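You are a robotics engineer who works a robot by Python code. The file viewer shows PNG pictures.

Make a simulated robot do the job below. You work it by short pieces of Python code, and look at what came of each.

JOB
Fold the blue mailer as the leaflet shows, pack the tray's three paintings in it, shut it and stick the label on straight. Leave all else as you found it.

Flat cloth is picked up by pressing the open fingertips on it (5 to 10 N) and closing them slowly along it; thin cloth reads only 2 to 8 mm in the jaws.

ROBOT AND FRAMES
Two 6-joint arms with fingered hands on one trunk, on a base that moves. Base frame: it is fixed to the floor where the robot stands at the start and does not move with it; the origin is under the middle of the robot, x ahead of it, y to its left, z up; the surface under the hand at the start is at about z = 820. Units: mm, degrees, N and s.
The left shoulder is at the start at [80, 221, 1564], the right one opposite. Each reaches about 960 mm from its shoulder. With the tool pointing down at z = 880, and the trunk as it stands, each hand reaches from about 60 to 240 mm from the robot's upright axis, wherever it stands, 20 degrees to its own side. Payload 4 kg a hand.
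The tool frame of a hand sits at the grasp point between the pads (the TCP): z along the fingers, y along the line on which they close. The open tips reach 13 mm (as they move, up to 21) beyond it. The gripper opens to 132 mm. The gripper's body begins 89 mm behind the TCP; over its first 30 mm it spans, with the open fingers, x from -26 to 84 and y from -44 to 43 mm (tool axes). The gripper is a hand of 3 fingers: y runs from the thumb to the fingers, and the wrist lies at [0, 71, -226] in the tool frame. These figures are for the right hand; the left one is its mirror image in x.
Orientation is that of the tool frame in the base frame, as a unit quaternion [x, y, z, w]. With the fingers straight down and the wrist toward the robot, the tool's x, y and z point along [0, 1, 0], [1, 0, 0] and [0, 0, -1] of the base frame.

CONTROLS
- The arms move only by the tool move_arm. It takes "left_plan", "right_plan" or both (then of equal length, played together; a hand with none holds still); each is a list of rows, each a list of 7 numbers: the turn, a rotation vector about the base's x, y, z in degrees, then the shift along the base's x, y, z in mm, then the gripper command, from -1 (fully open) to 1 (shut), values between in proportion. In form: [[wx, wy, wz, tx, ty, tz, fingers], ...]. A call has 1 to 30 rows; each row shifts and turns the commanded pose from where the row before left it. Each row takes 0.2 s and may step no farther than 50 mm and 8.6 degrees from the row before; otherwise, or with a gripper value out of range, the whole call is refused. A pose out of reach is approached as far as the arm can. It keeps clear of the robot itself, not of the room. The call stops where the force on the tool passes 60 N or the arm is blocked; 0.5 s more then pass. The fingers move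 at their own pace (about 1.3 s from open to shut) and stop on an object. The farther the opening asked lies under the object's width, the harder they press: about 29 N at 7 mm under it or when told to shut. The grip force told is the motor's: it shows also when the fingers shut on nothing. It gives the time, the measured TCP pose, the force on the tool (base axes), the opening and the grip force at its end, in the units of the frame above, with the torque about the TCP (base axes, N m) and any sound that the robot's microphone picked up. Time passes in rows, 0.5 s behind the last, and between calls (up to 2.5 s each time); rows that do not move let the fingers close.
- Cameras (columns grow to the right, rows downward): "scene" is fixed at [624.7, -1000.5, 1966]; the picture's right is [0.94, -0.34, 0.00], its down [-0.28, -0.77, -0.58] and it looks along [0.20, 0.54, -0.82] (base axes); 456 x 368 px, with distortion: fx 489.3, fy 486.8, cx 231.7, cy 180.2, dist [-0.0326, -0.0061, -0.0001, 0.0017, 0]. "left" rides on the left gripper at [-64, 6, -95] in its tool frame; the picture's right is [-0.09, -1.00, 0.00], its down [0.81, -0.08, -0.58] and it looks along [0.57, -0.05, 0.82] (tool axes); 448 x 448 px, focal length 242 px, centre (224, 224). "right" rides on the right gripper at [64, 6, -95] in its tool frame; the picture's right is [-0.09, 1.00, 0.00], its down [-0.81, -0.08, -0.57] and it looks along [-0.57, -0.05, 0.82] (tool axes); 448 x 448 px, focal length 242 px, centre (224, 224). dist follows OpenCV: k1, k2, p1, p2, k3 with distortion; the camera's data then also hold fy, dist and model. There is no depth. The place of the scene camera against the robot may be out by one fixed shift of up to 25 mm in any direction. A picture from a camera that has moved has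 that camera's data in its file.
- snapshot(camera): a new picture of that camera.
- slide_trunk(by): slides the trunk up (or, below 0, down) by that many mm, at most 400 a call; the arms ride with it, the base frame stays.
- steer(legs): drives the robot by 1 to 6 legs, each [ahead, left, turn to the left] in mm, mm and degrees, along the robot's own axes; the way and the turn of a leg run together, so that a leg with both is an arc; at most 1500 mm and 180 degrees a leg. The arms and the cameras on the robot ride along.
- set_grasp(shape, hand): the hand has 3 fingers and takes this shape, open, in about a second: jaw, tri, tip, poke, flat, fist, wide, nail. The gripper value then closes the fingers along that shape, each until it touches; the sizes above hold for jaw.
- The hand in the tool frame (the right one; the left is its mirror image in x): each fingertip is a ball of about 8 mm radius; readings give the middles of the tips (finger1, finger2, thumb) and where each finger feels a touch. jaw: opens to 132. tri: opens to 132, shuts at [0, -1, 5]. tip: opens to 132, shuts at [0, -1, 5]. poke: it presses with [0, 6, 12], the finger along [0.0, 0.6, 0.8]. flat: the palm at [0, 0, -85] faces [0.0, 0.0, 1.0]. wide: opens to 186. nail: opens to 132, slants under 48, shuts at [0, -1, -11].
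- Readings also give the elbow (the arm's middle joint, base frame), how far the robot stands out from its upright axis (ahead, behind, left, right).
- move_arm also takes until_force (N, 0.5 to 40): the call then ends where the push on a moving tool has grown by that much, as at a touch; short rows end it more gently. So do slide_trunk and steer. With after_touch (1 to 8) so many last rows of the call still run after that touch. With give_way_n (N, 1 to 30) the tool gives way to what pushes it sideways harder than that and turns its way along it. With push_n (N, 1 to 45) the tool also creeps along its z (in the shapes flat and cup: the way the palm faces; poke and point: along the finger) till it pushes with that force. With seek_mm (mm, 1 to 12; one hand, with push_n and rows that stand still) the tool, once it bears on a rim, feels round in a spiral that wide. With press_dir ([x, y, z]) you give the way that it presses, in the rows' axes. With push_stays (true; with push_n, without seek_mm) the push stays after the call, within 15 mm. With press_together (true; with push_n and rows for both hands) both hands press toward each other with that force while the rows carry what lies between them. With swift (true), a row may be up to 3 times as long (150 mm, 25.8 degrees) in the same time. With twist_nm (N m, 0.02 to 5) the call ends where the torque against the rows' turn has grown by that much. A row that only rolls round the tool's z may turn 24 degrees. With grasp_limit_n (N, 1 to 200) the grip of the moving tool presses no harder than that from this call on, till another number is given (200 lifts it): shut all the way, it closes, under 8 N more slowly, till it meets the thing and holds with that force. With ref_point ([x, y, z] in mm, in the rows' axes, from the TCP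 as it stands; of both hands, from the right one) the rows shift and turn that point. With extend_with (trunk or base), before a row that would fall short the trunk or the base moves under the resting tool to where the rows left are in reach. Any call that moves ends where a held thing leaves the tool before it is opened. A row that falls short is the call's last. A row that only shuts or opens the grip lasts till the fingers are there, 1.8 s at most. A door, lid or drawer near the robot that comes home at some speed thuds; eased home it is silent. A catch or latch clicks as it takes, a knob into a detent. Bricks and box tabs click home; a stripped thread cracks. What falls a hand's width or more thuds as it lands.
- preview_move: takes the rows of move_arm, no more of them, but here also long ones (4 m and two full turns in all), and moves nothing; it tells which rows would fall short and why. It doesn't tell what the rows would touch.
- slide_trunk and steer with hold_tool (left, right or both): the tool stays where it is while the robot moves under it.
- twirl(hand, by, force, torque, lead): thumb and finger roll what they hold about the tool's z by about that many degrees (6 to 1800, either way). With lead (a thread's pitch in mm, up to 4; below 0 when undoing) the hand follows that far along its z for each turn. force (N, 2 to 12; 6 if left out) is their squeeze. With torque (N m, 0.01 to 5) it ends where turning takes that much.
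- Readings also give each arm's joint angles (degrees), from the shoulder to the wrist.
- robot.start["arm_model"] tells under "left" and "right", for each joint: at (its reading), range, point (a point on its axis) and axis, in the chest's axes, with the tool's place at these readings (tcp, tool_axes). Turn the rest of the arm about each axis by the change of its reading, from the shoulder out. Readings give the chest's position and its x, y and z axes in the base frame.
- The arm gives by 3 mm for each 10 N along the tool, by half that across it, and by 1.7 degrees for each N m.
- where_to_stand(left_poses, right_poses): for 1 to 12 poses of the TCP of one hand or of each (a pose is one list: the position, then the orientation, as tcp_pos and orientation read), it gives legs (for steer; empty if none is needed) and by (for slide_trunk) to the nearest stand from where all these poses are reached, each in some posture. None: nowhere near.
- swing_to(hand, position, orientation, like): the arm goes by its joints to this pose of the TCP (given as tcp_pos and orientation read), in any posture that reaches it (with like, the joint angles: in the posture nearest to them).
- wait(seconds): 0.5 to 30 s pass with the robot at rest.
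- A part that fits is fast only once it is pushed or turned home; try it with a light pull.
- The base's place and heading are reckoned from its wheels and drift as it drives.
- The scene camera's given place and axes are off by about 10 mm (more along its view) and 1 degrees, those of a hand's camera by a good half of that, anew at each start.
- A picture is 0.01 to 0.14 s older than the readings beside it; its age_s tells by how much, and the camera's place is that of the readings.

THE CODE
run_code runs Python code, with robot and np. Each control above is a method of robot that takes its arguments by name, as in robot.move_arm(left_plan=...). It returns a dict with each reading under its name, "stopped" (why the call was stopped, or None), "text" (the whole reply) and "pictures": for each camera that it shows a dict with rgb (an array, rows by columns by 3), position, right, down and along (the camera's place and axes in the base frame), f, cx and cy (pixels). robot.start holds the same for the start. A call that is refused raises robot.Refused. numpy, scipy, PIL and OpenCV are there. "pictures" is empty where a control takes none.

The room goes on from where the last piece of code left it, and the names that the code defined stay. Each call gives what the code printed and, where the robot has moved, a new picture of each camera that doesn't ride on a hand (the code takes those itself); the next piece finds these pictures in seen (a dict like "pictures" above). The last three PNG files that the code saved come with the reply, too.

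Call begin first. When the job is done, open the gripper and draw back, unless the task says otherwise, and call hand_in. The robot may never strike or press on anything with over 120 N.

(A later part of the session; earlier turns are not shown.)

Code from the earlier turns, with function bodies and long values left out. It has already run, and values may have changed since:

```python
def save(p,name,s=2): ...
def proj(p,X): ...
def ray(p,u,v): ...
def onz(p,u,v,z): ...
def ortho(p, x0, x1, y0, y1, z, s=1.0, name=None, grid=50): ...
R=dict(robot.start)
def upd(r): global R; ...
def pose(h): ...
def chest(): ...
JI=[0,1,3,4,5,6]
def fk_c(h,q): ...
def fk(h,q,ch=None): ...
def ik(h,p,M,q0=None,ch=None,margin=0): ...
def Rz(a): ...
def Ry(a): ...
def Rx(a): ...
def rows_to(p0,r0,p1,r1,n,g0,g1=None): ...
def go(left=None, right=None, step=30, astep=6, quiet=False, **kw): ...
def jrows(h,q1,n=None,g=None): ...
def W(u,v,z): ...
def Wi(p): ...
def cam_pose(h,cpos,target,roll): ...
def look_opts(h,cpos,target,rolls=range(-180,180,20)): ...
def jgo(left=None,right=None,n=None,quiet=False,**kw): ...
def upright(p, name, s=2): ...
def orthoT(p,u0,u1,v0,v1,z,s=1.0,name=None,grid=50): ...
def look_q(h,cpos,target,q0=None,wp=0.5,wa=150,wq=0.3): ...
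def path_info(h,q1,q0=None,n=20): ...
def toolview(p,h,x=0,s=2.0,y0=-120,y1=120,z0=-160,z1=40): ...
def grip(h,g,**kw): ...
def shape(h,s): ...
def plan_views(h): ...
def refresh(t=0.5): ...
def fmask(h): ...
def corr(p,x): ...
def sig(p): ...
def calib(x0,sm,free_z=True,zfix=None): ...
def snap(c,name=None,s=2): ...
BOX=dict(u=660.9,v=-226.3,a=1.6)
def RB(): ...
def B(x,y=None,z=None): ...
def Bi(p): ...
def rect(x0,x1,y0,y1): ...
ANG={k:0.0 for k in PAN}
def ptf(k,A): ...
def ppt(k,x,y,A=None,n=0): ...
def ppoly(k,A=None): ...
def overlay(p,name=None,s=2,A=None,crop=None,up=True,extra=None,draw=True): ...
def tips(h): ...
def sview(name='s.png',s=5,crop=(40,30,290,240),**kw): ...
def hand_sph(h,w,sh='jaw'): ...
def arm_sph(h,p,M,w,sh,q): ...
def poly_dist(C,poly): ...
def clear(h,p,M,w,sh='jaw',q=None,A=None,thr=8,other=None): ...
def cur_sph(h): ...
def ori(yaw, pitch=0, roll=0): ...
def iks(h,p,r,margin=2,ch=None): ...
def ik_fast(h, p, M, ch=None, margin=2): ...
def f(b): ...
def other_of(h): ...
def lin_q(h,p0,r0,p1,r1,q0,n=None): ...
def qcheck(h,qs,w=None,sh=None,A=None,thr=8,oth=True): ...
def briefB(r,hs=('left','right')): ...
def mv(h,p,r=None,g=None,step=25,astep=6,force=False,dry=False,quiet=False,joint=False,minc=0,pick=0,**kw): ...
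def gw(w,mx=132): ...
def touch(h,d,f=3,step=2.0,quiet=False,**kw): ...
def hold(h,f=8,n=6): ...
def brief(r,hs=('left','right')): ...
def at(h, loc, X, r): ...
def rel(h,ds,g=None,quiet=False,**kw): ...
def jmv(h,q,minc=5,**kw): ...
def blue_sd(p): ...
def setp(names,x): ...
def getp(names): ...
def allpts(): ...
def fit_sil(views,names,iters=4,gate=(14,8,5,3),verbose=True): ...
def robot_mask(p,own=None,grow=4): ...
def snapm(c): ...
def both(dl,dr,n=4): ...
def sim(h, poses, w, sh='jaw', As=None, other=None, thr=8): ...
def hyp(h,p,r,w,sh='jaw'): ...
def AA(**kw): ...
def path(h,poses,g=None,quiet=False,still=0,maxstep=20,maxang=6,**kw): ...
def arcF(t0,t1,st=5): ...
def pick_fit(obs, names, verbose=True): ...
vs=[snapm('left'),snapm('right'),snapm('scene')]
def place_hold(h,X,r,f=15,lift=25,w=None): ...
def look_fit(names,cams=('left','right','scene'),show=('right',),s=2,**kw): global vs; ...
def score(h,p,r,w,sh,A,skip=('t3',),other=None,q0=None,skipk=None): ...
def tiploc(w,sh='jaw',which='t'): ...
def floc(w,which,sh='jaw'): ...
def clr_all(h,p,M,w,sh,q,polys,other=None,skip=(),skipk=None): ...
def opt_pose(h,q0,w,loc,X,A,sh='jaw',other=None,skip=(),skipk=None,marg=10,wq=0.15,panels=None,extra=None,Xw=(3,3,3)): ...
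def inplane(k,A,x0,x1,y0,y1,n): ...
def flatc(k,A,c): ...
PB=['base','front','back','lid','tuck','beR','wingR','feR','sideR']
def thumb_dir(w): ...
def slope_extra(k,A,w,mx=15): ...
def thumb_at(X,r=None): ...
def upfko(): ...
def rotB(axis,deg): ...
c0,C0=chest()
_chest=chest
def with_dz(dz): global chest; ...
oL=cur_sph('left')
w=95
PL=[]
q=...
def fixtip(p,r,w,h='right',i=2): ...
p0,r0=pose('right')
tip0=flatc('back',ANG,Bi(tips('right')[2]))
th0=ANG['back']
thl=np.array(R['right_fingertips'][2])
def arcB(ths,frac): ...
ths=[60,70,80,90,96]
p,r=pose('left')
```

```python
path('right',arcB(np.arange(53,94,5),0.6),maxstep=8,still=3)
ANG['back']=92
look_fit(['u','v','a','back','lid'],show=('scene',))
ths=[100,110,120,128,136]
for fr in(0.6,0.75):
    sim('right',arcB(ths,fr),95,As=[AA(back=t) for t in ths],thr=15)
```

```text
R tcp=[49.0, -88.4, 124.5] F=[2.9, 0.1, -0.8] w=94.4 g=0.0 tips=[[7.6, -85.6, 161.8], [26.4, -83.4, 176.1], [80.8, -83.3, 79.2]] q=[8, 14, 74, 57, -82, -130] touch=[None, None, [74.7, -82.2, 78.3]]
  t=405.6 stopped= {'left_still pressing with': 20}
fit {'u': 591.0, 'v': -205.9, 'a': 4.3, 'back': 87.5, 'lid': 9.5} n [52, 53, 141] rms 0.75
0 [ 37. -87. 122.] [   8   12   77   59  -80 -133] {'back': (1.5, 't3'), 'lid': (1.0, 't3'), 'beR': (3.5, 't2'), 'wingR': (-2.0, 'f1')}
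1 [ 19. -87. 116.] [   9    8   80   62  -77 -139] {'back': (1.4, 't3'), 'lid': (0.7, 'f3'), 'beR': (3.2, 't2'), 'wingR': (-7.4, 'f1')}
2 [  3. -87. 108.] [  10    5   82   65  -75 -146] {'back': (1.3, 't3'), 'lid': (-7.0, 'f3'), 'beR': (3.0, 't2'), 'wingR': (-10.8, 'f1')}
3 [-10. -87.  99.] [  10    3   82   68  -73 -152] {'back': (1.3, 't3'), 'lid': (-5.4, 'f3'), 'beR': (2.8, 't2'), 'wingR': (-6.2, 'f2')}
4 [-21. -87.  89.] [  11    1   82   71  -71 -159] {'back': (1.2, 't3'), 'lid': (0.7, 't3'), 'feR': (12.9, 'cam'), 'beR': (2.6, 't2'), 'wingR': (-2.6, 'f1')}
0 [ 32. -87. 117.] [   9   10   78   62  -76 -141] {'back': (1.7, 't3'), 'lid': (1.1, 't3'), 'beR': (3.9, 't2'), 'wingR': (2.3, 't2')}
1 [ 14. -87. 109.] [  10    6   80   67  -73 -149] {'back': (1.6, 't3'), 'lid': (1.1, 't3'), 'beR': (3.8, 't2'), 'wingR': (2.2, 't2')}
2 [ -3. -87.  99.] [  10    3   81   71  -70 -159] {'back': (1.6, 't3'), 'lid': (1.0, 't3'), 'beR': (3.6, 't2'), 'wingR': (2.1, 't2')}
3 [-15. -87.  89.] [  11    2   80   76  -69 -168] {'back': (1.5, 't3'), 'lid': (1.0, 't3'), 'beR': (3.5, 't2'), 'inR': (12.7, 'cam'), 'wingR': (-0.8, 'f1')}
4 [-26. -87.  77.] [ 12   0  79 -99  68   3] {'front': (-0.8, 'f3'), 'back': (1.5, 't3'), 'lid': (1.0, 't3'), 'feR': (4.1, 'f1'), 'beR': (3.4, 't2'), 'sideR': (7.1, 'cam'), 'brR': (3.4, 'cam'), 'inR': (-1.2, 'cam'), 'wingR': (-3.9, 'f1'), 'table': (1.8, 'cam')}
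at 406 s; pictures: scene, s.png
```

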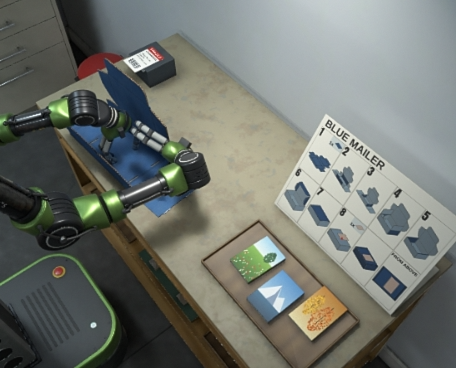

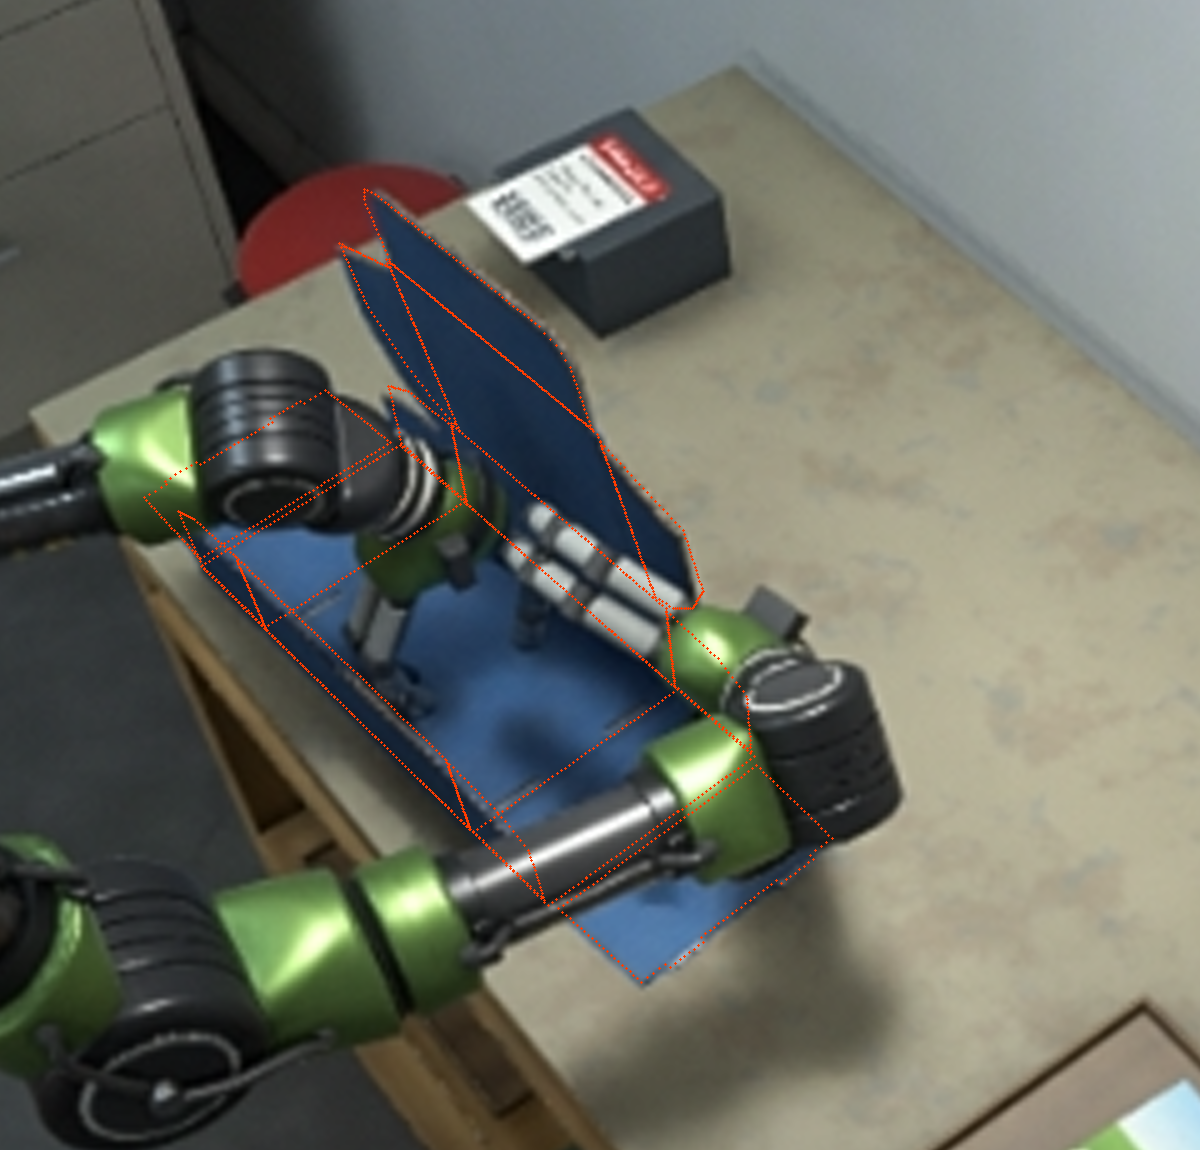

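```python
overlay(vs[1],'r0.png',2)
path('right',arcB(np.arange(88,43,-5),0.6),maxstep=8,still=5)
ANG['back']=55; ANG['lid']=0
look_fit(['u','v','a','back','lid'],show=('right','scene'))
```

```text
R tcp=[126.6, -87.2, 107.5] F=[0.1, 0.1, -0.1] w=96.1 g=0.2 tips=[[106.8, -84.8, 159.5], [130.0, -82.5, 163.8], [134.9, -81.3, 51.3]] q=[5, 39, 33, 51, -84, -120]
  t=410.4 stopped= {'left_still pressing with': 20}
fit {'u': 591.4, 'v': -208.5, 'a': 4.6, 'back': 54.5, 'lid': 0.1} n [53, 92, 122] rms 0.77
at 410 s; pictures: scene, r0.png, r.png, s.png
```

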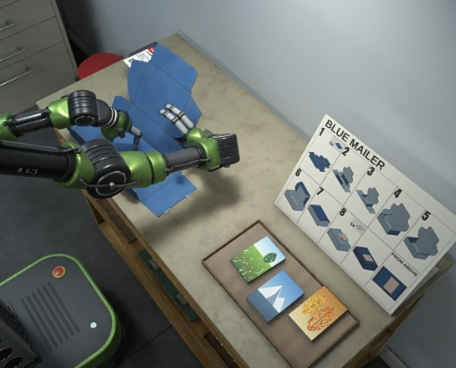

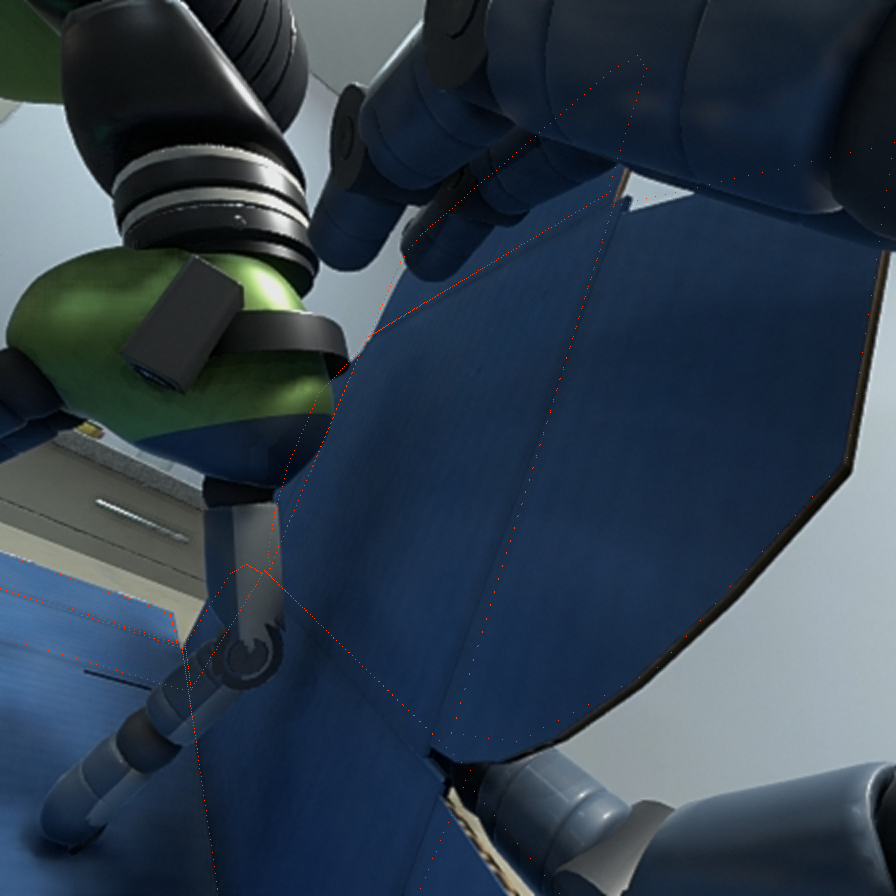

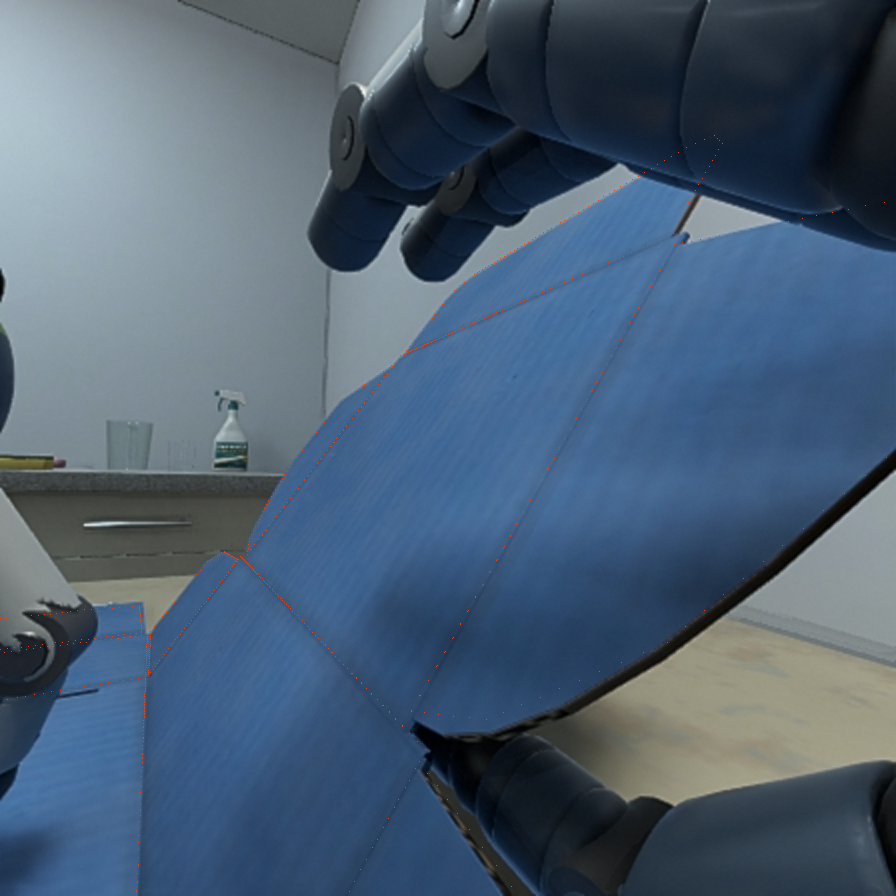

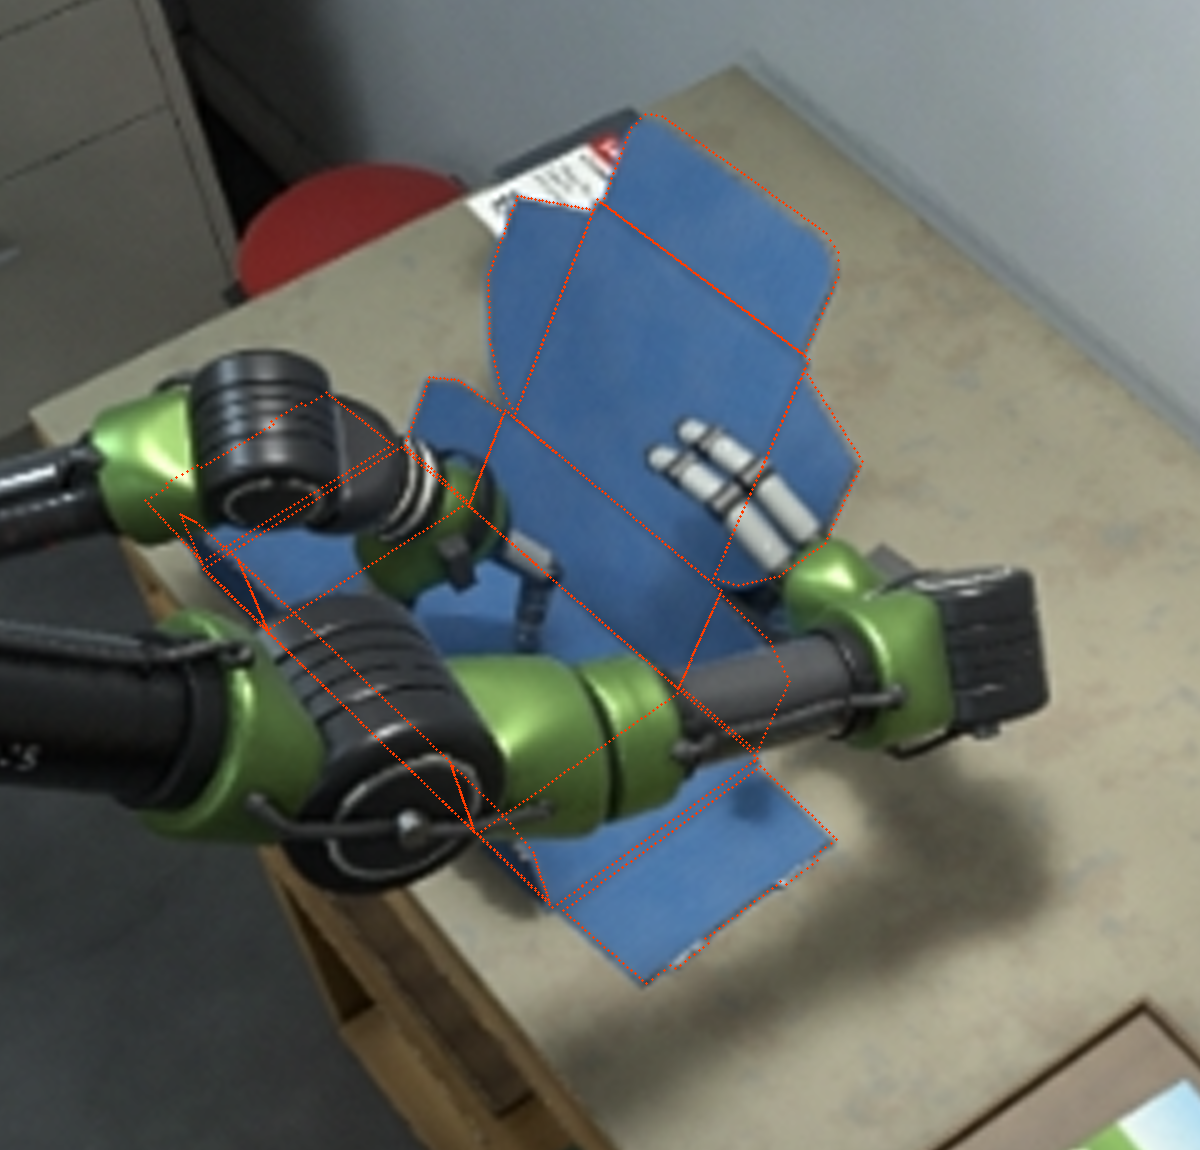

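```python
rel('right',[[3,-12,0]]*10,quiet=True)
_hs=hand_sph
def hand_sph(h,w,sh='jaw'): return _hs('right',w,sh)
oR=None
for roll in(-40,-50,-60):
    r=ori(90,0,roll); print(roll,RB().inv().apply(r.apply([0,0,1])).round(2))
    sim('left',[(at('left',[0,0,4.5],[-89,-22,13],r),r)],132,As=[AA(back=135)],thr=40)
r=ori(90,0,-50); oL=hyp('left',at('left',[0,0,4.5],[-89,-22,13],r),r,132)
for dz in(0,60):
  with_dz(dz); q=np.array([-2,26,0,63,33,-87,42.]); PL2=[]; print('dz',dz)
  for th_,x0,x1 in((52,185,195),(60,185,195),(70,185,195),(80,180,190),(90,165,175),(100,145,155),(110,135,142),(120,133,138),(128,131,136),(136,130,135)):
    A=AA(back=th_)
    q,p,r,inf,e=opt_pose('right',q,132,tiploc(132),inplane('back',A,x0,x1,-84,-76,-11),A,other=oL,skip=('t3','t2'),skipk=('back','lid'),panels=PB+['inR'],marg=6)
    PL2.append((th_,p,r,q))
    print(th_,q.round().astype(int)[JI],flatc('back',A,Bi(p+r.apply(tiploc(132)))).round(),'dir',RB().inv().apply(r.apply(thumb_dir(132))).round(2),inf,round(e,1))
with_dz(0)
```

```text
-40 [ 0.64 -0.   -0.77]
0 [-92. -22.  16.] [-44 -21 112   4 -38 123] {'base': (7.5, 't3'), 'front': (-7.3, 'f3'), 'lid': (15.2, 'cam'), 'tuck': (13.6, 'cam'), 'feR': (5.7, 't3'), 'sideR': (11.0, 't3'), 'table': (-3.4, 'f3')}
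-50 [ 0.77 -0.   -0.64]
0 [-92. -22.  16.] [-50 -23 109 -15 -27 135] {'base': (7.5, 't3'), 'front': (-5.9, 'f3'), 'lid': (37.5, 'cam'), 'tuck': (33.6, 'cam'), 'feR': (5.8, 't3'), 'sideR': (11.0, 't3'), 'table': (-4.8, 'f3')}
-60 [ 0.87 -0.   -0.5 ]
0 [-93. -22.  15.] [-55 -23 104 -48 -20 163] {'base': (7.5, 't3'), 'front': (-4.3, 'f3'), 'feR': (5.8, 't3'), 'sideR': (11.0, 't3'), 'table': (-5.9, 'f3')}
dz 0
52 [  -3   32   68   40 -100   61] [185. -76. -11.] dir [ 0.23  0.29 -0.93] (5.6, 'wingR', 't2') 0.2
60 [  -4   32   72   38 -104   62] [185. -76. -11.] dir [ 0.21  0.25 -0.94] (5.5, 'wingR', 't2') 0.2
70 [  -5   28   80   37 -105   76] [186. -76. -11.] dir [ 0.18  0.2  -0.96] (4.5, 'lid', 't1') 0.7
80 [   0   36   63   48 -107  117] [190. -82. -11.] dir [-0.29  0.36 -0.89] (4.2, 'wingR', 'palm') 0.8
90 [   0   34   63   49 -107  118] [168. -83. -11.] dir [-0.33  0.39 -0.86] (6.0, 'wingR', 'cam') 0.0
100 [  -1   34   61   45 -107  134] [155. -84. -11.] dir [-0.46  0.36 -0.81] (5.4, 'wingR', 'cam') 0.2
110 [  -1   33   60   45 -106  134] [142. -84. -11.] dir [-0.47  0.36 -0.8 ] (9.9, 'wingR', 't3') 0.0
120 [  -1   32   60   45 -107  134] [138. -83. -11.] dir [-0.49  0.36 -0.79] (12.8, 'wingR', 't3') 0.0
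128 [  -1   32   59   45 -107  134] [135. -83. -11.] dir [-0.5   0.36 -0.79] (14.7, 'wingR', 't3') 0.0
136 [  -1   31   59   45 -107  134] [134. -82. -11.] dir [-0.52  0.36 -0.78] (16.0, 'wingR', 't3') 0.0
dz 60
52 [ -5  29  66  35 -92  52] [185. -77. -11.] dir [ 0.31  0.23 -0.92] (6.1, 'wingR', 't2') 0.1
60 [ -4  27  70  36 -93  60] [185. -76. -11.] dir [ 0.28  0.23 -0.93] (6.5, 'wingR', 't2') 0.1
70 [ -4  25  74  39 -95  73] [185. -76. -11.] dir [ 0.2   0.24 -0.95] (4.5, 'wingR', 't2') 1.3
80 [  -2   36   56   41 -101  109] [190. -82. -11.] dir [-0.27  0.26 -0.93] (5.0, 'wingR', 'palm') 0.6
90 [  -3   35   56   41 -102  109] [175. -76. -11.] dir [-0.31  0.26 -0.91] (10.7, 'wingR', 'cam') 0.0
100 [  -5   36   52   35 -101  122] [155. -84. -11.] dir [-0.44  0.18 -0.88] (5.6, 'wingR', 'cam') 0.1
110 [  -5   35   51   34 -101  121] [142. -84. -11.] dir [-0.45  0.17 -0.88] (10.0, 'wingR', 't3') 0.0
120 [  -5   34   51   34 -101  121] [138. -83. -11.] dir [-0.46  0.17 -0.87] (12.5, 'wingR', 't3') 0.0
128 [  -5   34   51   34 -101  121] [136. -83. -11.] dir [-0.48  0.17 -0.86] (14.1, 'wingR', 't3') 0.0
136 [  -5   33   50   34 -101  121] [135. -83. -11.] dir [-0.49  0.17 -0.86] (14.9, 'wingR', 't3') 0.0
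at 412 s; pictures: scene
```

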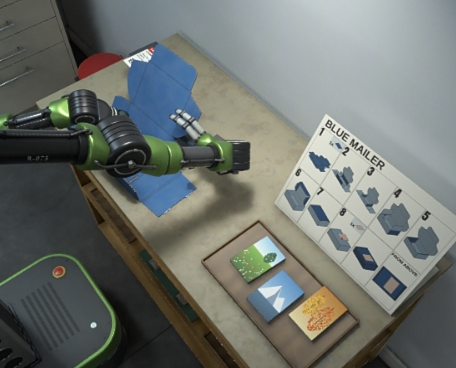

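```python
ANG['lid']=0
r=ori(90,0,-42); oL=hyp('left',at('left',[0,0,4.5],[-96,-22,21],r),r,132)
RES={}
for w in(95,115):
  q=np.array([6,38,0,35,51,-85,-120.]); PL2=[]; print('w',w)
  for th_,x0,x1 in((52,148,154),(65,148,154),(80,148,154),(90,146,154),(100,144,152),(110,142,150),(120,140,148),(128,140,146),(136,138,146)):
    A=AA(back=th_)
    q,p,r,inf,e=opt_pose('right',q,w,tiploc(w),inplane('back',A,x0,x1,-86,-80,-10),A,other=oL,skip=('t3','t2'),panels=PB+['inR'],marg=9,extra=slope_extra('back',A,w,4),wq=0.25)
    PL2.append((th_,p,r,q))
    print(th_,q.round().astype(int)[JI],flatc('back',A,Bi(p+r.apply(tiploc(w)))).round(),'dir',RB().inv().apply(r.apply(thumb_dir(w))).round(2),'fing',flatc('back',A,Bi(p+r.apply(floc(w,'f')))).round(),inf,round(e,1))
  RES[w]=PL2
```

```text
w 95
52 [   6   39   34   51  -86 -121] [154. -80. -10.] dir [-0.11  0.99  0.09] fing [229. -83.  73.] (8.8, 'beR', 't1') 0.1
65 [   6   39   33   54  -89 -123] [151. -80. -10.] dir [-0.15  0.98  0.15] fing [243. -91.  52.] (8.7, 'beR', 't1') 0.2
80 [   9   41   22   61  -93 -118] [155. -87. -12.] dir [0.   0.94 0.34] fing [ 262. -116.    1.] (1.4, 'wingR', 'f2') 6.7
90 [   7   44   22   52  -96 -114] [146. -80. -11.] dir [-0.1   0.97  0.22] fing [256. -93. -29.] (5.1, 'beR', 't1') 2.9
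100 [   6   43   23   50  -98 -120] [144. -80. -10.] dir [-0.2   0.96  0.21] fing [251. -93. -39.] (7.5, 'beR', 't1') 0.7
110 [   6   43   24   49  -99 -123] [142. -80. -10.] dir [-0.27  0.94  0.2 ] fing [244. -92. -55.] (8.6, 'beR', 't1') 0.1
120 [   5   43   24   47 -100 -125] [140. -80. -10.] dir [-0.31  0.93  0.19] fing [233. -91. -72.] (8.0, 'beR', 't1') 0.5
128 [   5   43   24   45 -100 -127] [141. -80. -10.] dir [-0.37  0.91  0.17] fing [226. -89. -82.] (8.6, 'beR', 't1') 0.1
136 [   4   43   25   43 -101 -128] [138. -80. -10.] dir [-0.4   0.91  0.14] fing [213. -86. -93.] (8.3, 'beR', 't1') 0.3
w 115
52 [   7   38   35   54  -87 -124] [154. -86. -10.] dir [-0.08  1.   -0.03] fing [238. -97.  91.] (7.7, 'beR', 't1') 0.4
65 [   8   36   36   59  -90 -126] [154. -80. -10.] dir [-0.1   0.99  0.05] fing [ 257. -102.   70.] (7.6, 'beR', 't1') 0.7
80 [   9   36   35   60  -93 -131] [149. -85. -10.] dir [-0.17  0.98  0.09] fing [ 266. -115.   43.] (8.6, 'beR', 't1') 0.2
90 [  10   40   22   66  -95 -129] [156. -87. -11.] dir [-0.09  0.96  0.26] fing [ 278. -135.    1.] (1.2, 'wingR', 'f2') 6.8
100 [   8   42   22   58  -98 -128] [152. -80. -10.] dir [-0.21  0.96  0.17] fing [ 278. -116.  -30.] (8.4, 'beR', 't1') 0.3
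110 [   8   42   23   56  -99 -128] [144. -80. -10.] dir [-0.25  0.96  0.14] fing [ 265. -112.  -53.] (8.7, 'beR', 't1') 0.1
120 [   7   42   23   54  -99 -130] [140. -80. -10.] dir [-0.28  0.95  0.12] fing [ 252. -109.  -74.] (8.8, 'beR', 't1') 0.1
128 [   7   41   23   53 -100 -131] [141. -80. -10.] dir [-0.32  0.94  0.11] fing [ 243. -109.  -89.] (8.6, 'beR', 't1') 0.1
136 [   6   41   23   51 -100 -132] [138. -80. -10.] dir [-0.35  0.93  0.08] fing [ 229. -105. -102.] (8.6, 'beR', 't1') 0.1
at 412 s; pictures: none, as the robot has not moved
```

```python
def arcB(ths,frac,w=95,xf=None,loc=None):
    out=[]
    for t in ths:
        r=rotB([0,-1,0],frac*(t-th0))*r0; x=np.interp(t,[90,125],[153,143]) if xf is None else xf
        out.append((at('right',tiploc(w) if loc is None else loc,ppt('back',x,-80,AA(back=t),-9),r),r))
    return out
ths=[52,90,110,120,128,136]
for w,fr in((95,0.65),(105,0.6),(105,0.68)):
    print(w,fr); sim('right',arcB(ths,fr,w),w,As=[AA(back=t,lid=3 if t>100 else 0) for t in ths],thr=15,other=oL)
```

```text
95 0.65
0 [120. -85. 112.] [   6   35   42   51  -86 -118] {'back': (1.0, 't3'), 'lid': (-0.3, 't3'), 'beR': (3.4, 't2'), 'wingR': (0.8, 't2')}
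1 [ 53. -85. 124.] [   8   15   74   58  -81 -130] {'back': (1.0, 't3'), 'lid': (-0.3, 't3'), 'beR': (3.0, 't2'), 'wingR': (0.7, 't2')}
2 [ 19. -85. 108.] [  10    8   79   63  -76 -143] {'back': (-0.3, 't3'), 'lid': (-0.3, 't3'), 'beR': (1.4, 't2'), 'wingR': (1.8, 't2')}
3 [  5. -85.  97.] [  10    5   80   67  -73 -151] {'back': (-0.3, 't3'), 'lid': (0.4, 't3'), 'beR': (1.0, 't1'), 'wingR': (2.7, 'f1')}
4 [ -6. -85.  87.] [  11    4   80   71  -71 -159] {'back': (-0.3, 't3'), 'lid': (1.0, 't3'), 'beR': (0.9, 't1'), 'inR': (14.7, 'cam'), 'wingR': (-2.0, 'f1')}
5 [-16. -85.  78.] [  11    2   79   75  -70 -166] {'front': (9.4, 'f3'), 'back': (-0.3, 't3'), 'lid': (1.0, 't3'), 'feR': (12.8, 'f2'), 'beR': (1.0, 't1'), 'sideR': (8.5, 'cam'), 'brR': (5.4, 'cam'), 'inR': (2.4, 'cam'), 'wingR': (-6.5, 'f1'), 'table': (5.4, 'cam')}
105 0.6
0 [119. -86. 117.] [   6   34   44   51  -87 -117] {'back': (1.0, 't3'), 'lid': (-0.3, 't3'), 'beR': (2.9, 't2'), 'wingR': (-0.4, 't2')}
1 [ 52. -86. 129.] [   8   15   75   57  -83 -127] {'back': (1.0, 't3'), 'lid': (-0.3, 't3'), 'beR': (2.9, 't2'), 'wingR': (-0.2, 't2')}
2 [ 17. -86. 114.] [   9    8   81   62  -78 -139] {'back': (-0.3, 't3'), 'lid': (-0.3, 't3'), 'beR': (0.5, 't2'), 'wingR': (0.7, 't2')}
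3 [  3. -86. 103.] [  10    5   81   65  -75 -147] {'back': (-0.3, 't3'), 'lid': (0.4, 't3'), 'beR': (0.4, 't2'), 'wingR': (-1.6, 'f1')}
4 [ -8. -86.  94.] [  11    3   81   68  -73 -153] {'back': (-0.3, 't3'), 'lid': (1.0, 't3'), 'beR': (0.4, 't2'), 'wingR': (-6.9, 'f1')}
5 [-18. -86.  84.] [  11    2   81   72  -71 -160] {'back': (-0.3, 't3'), 'lid': (-3.3, 'f3'), 'feR': (13.4, 'cam'), 'beR': (0.4, 't2'), 'brR': (13.1, 'cam'), 'inR': (10.7, 'cam'), 'wingR': (-10.4, 'f1'), 'table': (13.7, 'cam')}
105 0.68
0 [119. -86. 117.] [   6   34   44   51  -87 -117] {'back': (1.0, 't3'), 'lid': (-0.3, 't3'), 'beR': (2.9, 't2'), 'wingR': (-0.4, 't2')}
1 [ 49. -86. 127.] [   8   14   76   58  -81 -130] {'back': (1.0, 't3'), 'lid': (-0.3, 't3'), 'beR': (2.9, 't2'), 'wingR': (-0.2, 't2')}
2 [ 14. -86. 110.] [  10    7   81   64  -75 -145] {'back': (-0.3, 't3'), 'lid': (-0.3, 't3'), 'beR': (0.5, 't2'), 'wingR': (0.6, 't2')}
3 [ -1. -86.  98.] [  11    4   81   69  -72 -153] {'back': (-0.3, 't3'), 'lid': (0.4, 't3'), 'beR': (0.3, 't2'), 'wingR': (1.8, 't2')}
4 [-11. -86.  88.] [  11    3   80   72  -71 -161] {'back': (-0.3, 't3'), 'lid': (1.0, 't3'), 'beR': (0.3, 't2'), 'inR': (13.7, 'cam'), 'wingR': (2.6, 't2')}
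5 [-21. -86.  77.] [  12    1   79   77  -69 -169] {'front': (6.9, 'f3'), 'back': (-0.3, 't3'), 'lid': (1.0, 't3'), 'feR': (10.2, 'f1'), 'beR': (0.4, 't2'), 'sideR': (7.2, 'cam'), 'brR': (4.0, 'cam'), 'inR': (0.7, 'cam'), 'wingR': (-0.5, 'f1'), 'table': (3.7, 'cam'), 'other': (37, 'f3', 't2')}
at 412 s; pictures: none, as the robot has not moved
```

```python
grip('right',gw(105)); thl=np.array(R['right_fingertips'][2]); print(thl)
(p,r),=arcB([49],0.66,105,loc=thl)
path('right',[(p+RB().apply([12,-100,0]),r),(p,r)],maxstep=12,until_force=3,still=2)
rel('left',[[-1,0,12]]*9,quiet=True)
mv('left',B(-120,20,150))
grip('left',-1)
rL=rotB([0,0,1],3.4)*ori(90,3,-42); tl=np.array(R['left_fingertips'][2])
mv('left',at('left',tl,[-125,-88,90],rL),rL,dry=True)
mv('left',at('left',tl,[-125,-88,90],rL),rL)
mv('left',at('left',tl,[-100,-88,14],rL),rL)
look_fit(['u','v','a','back','front'],show=('left','scene'))
```

```text
[  0.7 -60.7   5.4]
R tcp=[132.7, -142.1, 110.4] F=[-0.4, -0.7, 0.9] w=106.2 g=0.1 tips=[[111.9, -138.9, 167.0], [135.9, -136.5, 171.4], [141.0, -135.6, 50.4]] q=[11, 52, 8, 51, -80, -132]
  t=413.8 stopped= {'left_still pressing with': 20, 'right hand out of reach, approached as far as the arm can': 'row 3 (row 3: the arm is stretched; short by 11.0 mm and 0.0 degrees)'}
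L tcp=[-120.8, 21.5, 150.8] F=[-0.2, -0.1, -1.1] w=56.0 g=0.0 tips=[[-153.9, 40.3, 145.8], [-159.0, 16.5, 145.4], [-84.9, 13.8, 145.7]] q=[-39, -8, 133, -21, -91, -153]
  t=417.7 stopped= 
  joint clear: {} [-57. -24. 127. -17. -52. 145.]
L tcp=[-135.6, -14.7, 96.1] F=[-0.0, 0.4, 0.0] w=132.0 g=0.1 tips=[[-130.1, 59.6, 103.7], [-148.8, 58.7, 87.3], [-126.1, -88.4, 89.9]] q=[-57, -24, 127, -18, -52, 145]
  t=428.2 stopped= 
  lin clear: {'table': (5.9, 't3')} [-52. -22. 113. -15. -39. 143.]
L tcp=[-110.9, -12.5, 21.1] F=[-0.4, 0.3, 0.8] w=132.0 g=0.0 tips=[[-105.5, 61.8, 28.9], [-124.0, 60.9, 12.3], [-101.2, -86.2, 14.8]] q=[-52, -22, 113, -16, -39, 143]
  t=429.5 stopped= 
fit {'u': 591.8, 'v': -206.2, 'a': 4.6, 'back': 54.5, 'front': 70.6} n [76, 129, 149] rms 0.63
at 430 s; pictures: scene, l.png, s.png
```

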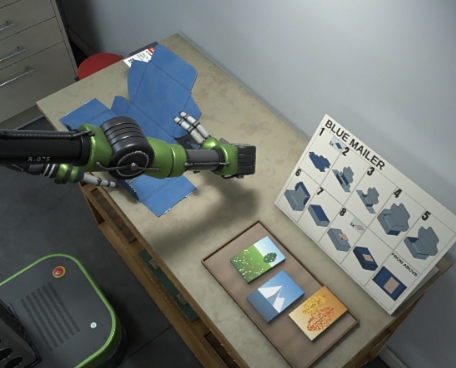

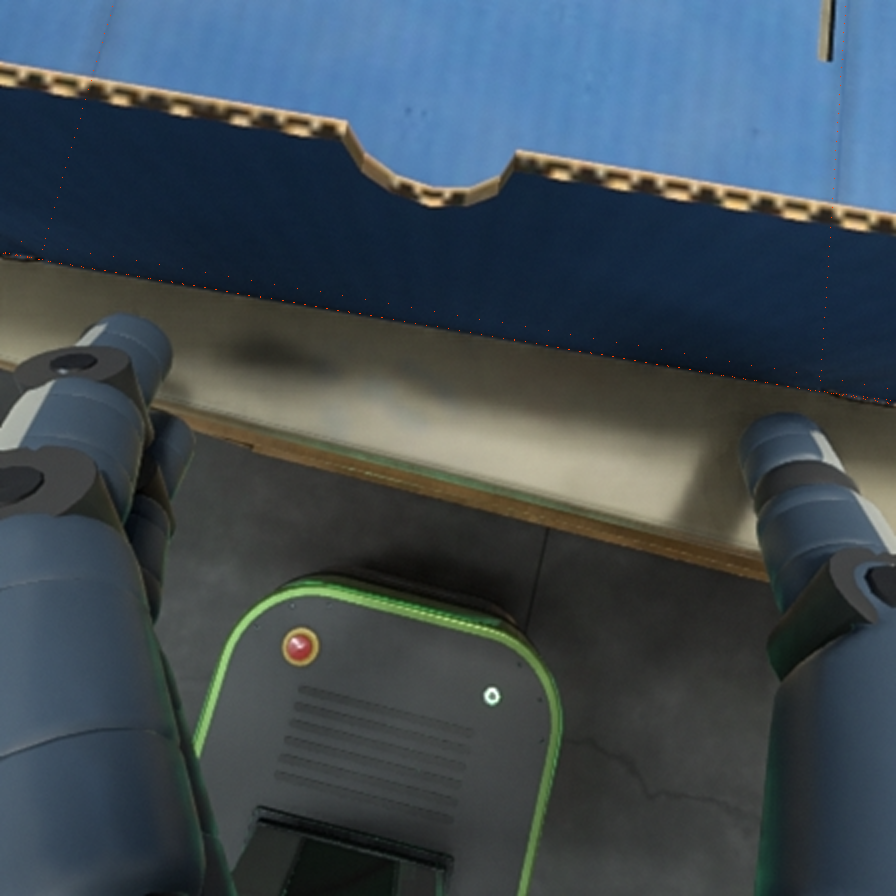

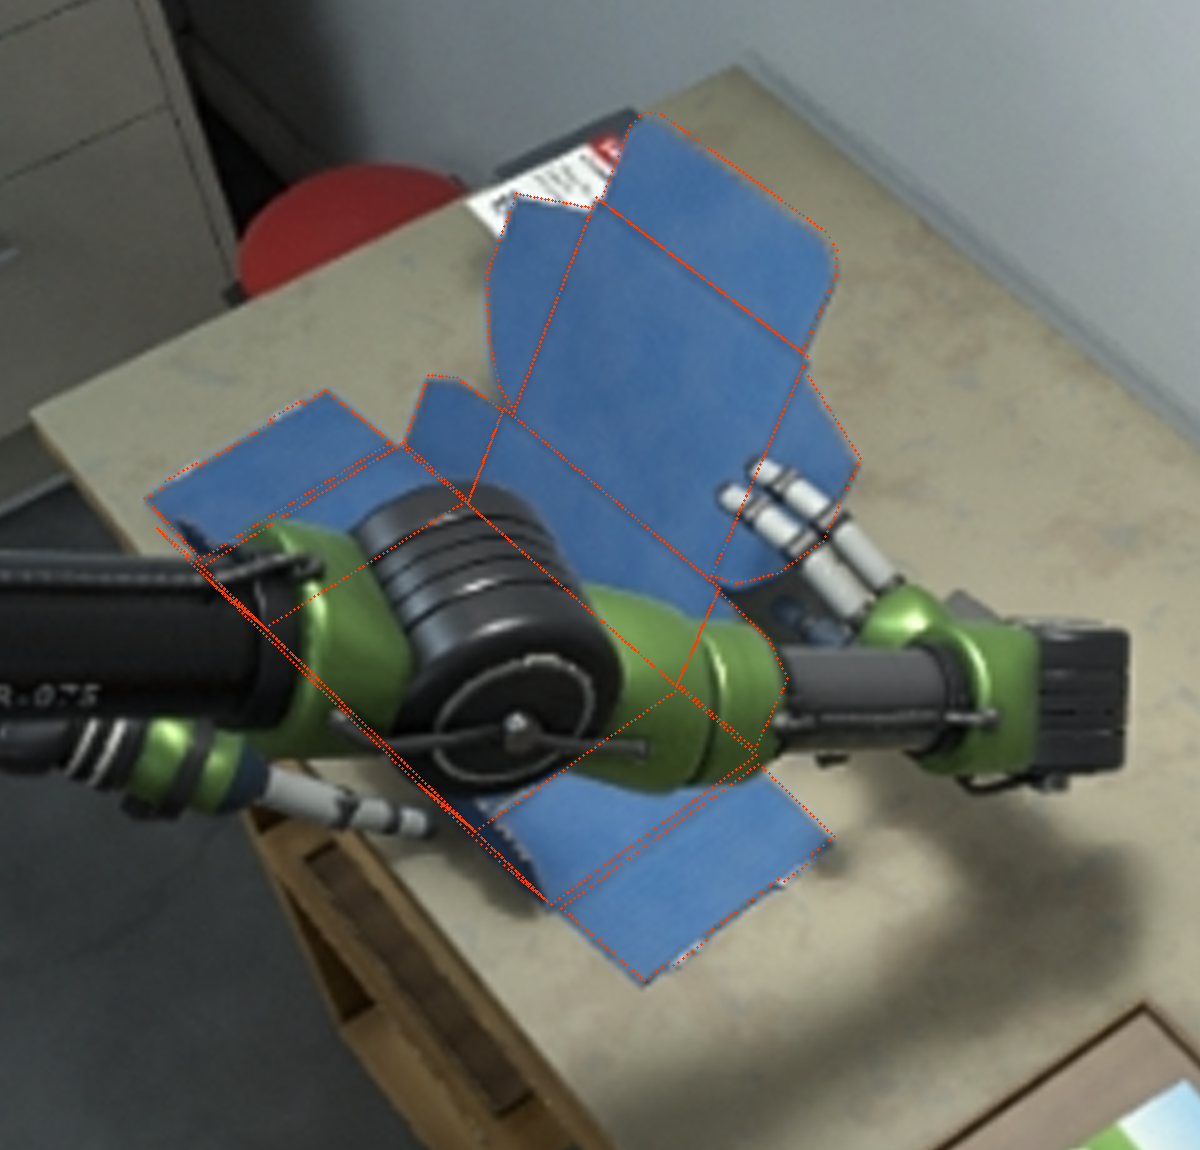

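```python
OV={}
_overlay=overlay
def overlay(p,name=None,s=2,A=None,crop=None,up=True,extra=None,draw=True):
    rot=0
    if up and 'dist' not in p:
        upv=np.array([0,0,1.]) if abs(p['along'][2])<0.9 else W(1,0,0)
        rot=(90*round(np.degrees(np.arctan2(upv@p['right'],-(upv@p['down'])))/90))%360
    OV[name]=(p,s,crop,rot)
    return _overlay(p,name,s,A,crop,up,extra,draw)
def px(name,x,y):
    p,s,crop,rot=OV[name]; H,Wd=p['rgb'].shape[:2]
    if crop: Wd,H=crop[2]-crop[0],crop[3]-crop[1]
    x,y=x/s,y/s
    if rot==90: x,y=Wd-y,x
    elif rot==180: x,y=Wd-x,H-y
    elif rot==270: x,y=y,H-x
    if crop: x+=crop[0]; y+=crop[1]
    return p,np.array([x,y])
def tri(*pts):
    Am=np.zeros((3,3)); b=np.zeros(3)
    for p,uv in pts:
        d=ray(p,*uv); Pm=np.eye(3)-np.outer(d,d); Am+=Pm; b+=Pm@p['position']
    return np.linalg.solve(Am,b)
overlay(vs[0],'l.png',2); print(OV['l.png'][3]); ANG['front']=88
pick_fit([(*px('l.png',200,100),'front',(-147,106),(-147,-106)),(*px('l.png',800,204),'front',(-147,106),(-147,-106))],['front'])
(p,r),=arcB([49],0.66,105,loc=thl)
path('right',[(p,r)],maxstep=10,until_force=3,still=2)
rL=rotB([0,0,1],1.6)*ori(90,3,-42)
path('left',[(at('left',tl,[-96,-87,13],rL),rL)],quiet=True)
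path('left',[(at('left',tl,[-88.5,-87,13],rL),rL)],maxstep=2,still=3)
overlay(snap('left'),'l.png',2); overlay(snap('right'),'r.png',2)
```

```text
0
{'front': 88.4} [-0.2  0.2]
R tcp=[124.3, -86.9, 115.3] F=[0.3, 0.1, 0.0] w=106.2 g=0.1 tips=[[102.9, -84.3, 171.7], [126.8, -81.9, 176.4], [133.0, -79.8, 55.4]] q=[6, 36, 39, 51, -86, -118]
  t=432.5 stopped= 
L tcp=[-94.1, -10.9, 19.1] F=[-0.1, 0.4, 0.3] w=132.0 g=0.1 tips=[[-86.0, 63.1, 27.2], [-104.7, 63.0, 10.8], [-87.1, -84.8, 12.4]] q=[-47, -22, 113, -7, -38, 132]
  t=434.8 stopped=
at 435 s; pictures: scene, l.png, r.png
```

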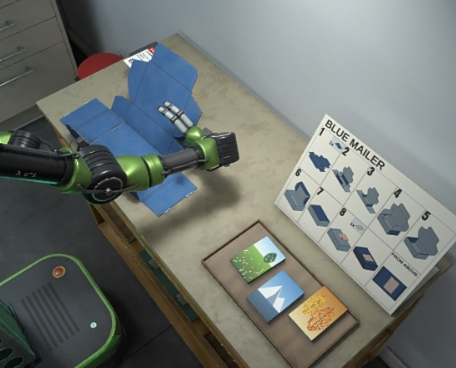

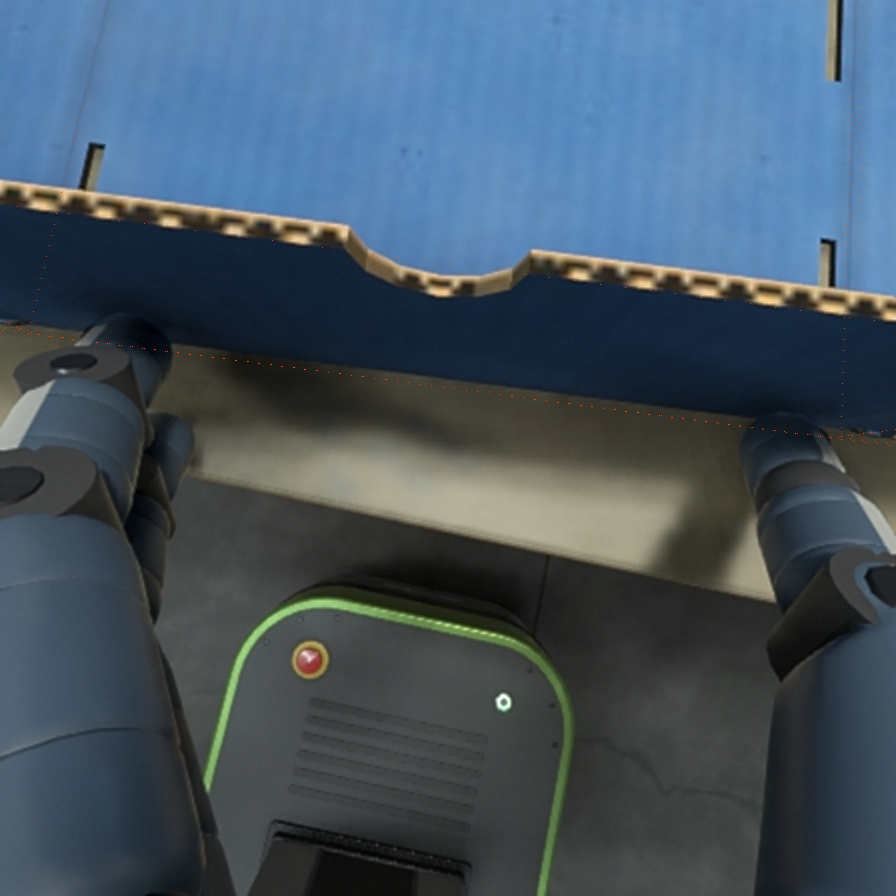

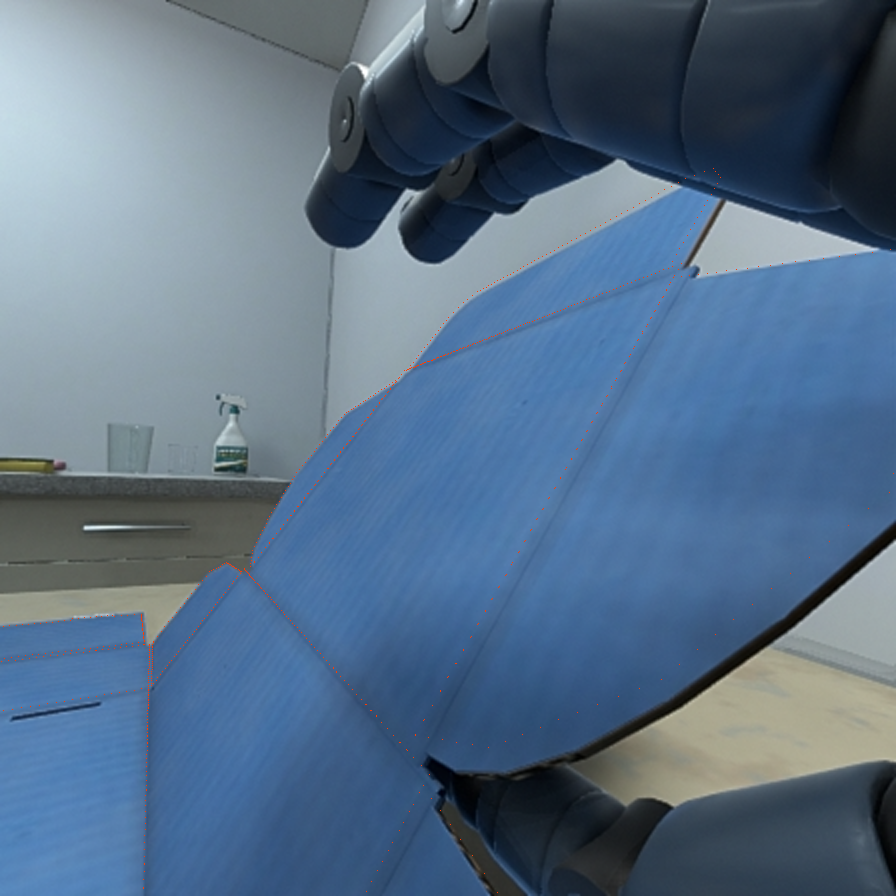

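```python
BOX['u']+=1.5
def arcB(ths,frac=0.66):
    out=[]
    for t in ths:
        r=rotB([0,-1,0],frac*(t-th0))*r0; x=np.interp(t,[55,125],[156,142])
        out.append((at('right',thl,ppt('back',x,-80,AA(back=t),-9),r),r))
    return out
path('right',arcB(np.arange(55,106,5)),maxstep=8,still=3); brief(refresh())
ANG['back']=102
look_fit(['u','v','a','back'],show=('right','scene','left'))
```

```text
R tcp=[25.1, -86.2, 114.0] F=[2.3, -0.3, 1.6] w=104.7 g=0.1 tips=[[-26.1, -82.9, 145.8], [-9.9, -80.6, 164.1], [69.9, -81.5, 71.2]] q=[9, 9, 79, 62, -76, -140] touch=[None, None, [61.9, -81.8, 70.2]]
  t=439.7 stopped= 
L tcp=[-96.0, -11.8, 18.7] F=[-3.2, 0.3, -0.3] w=132.0 g=0.0 tips=[[-87.4, 62.2, 26.6], [-106.2, 62.1, 10.2], [-88.9, -86.2, 12.0]] q=[-47, -22, 113, -6, -38, 132] touch=[None, None, [-80.6, -90.4, 11.4]]
R tcp=[25.0, -86.4, 113.8] F=[2.7, -0.3, 1.5] w=106.6 g=0.0 tips=[[-26.2, -83.0, 145.6], [-10.0, -80.8, 163.9], [69.8, -81.7, 71.0]] q=[9, 9, 79, 62, -76, -140] touch=[None, None, [61.7, -103.7, 70.8]]
  t=440.2 stopped= 
fit {'u': 591.9, 'v': -210.2, 'a': 4.1, 'back': 101.1} n [43, 106, 121] rms 0.81
at 440 s; pictures: scene, l.png, r.png, s.png
```

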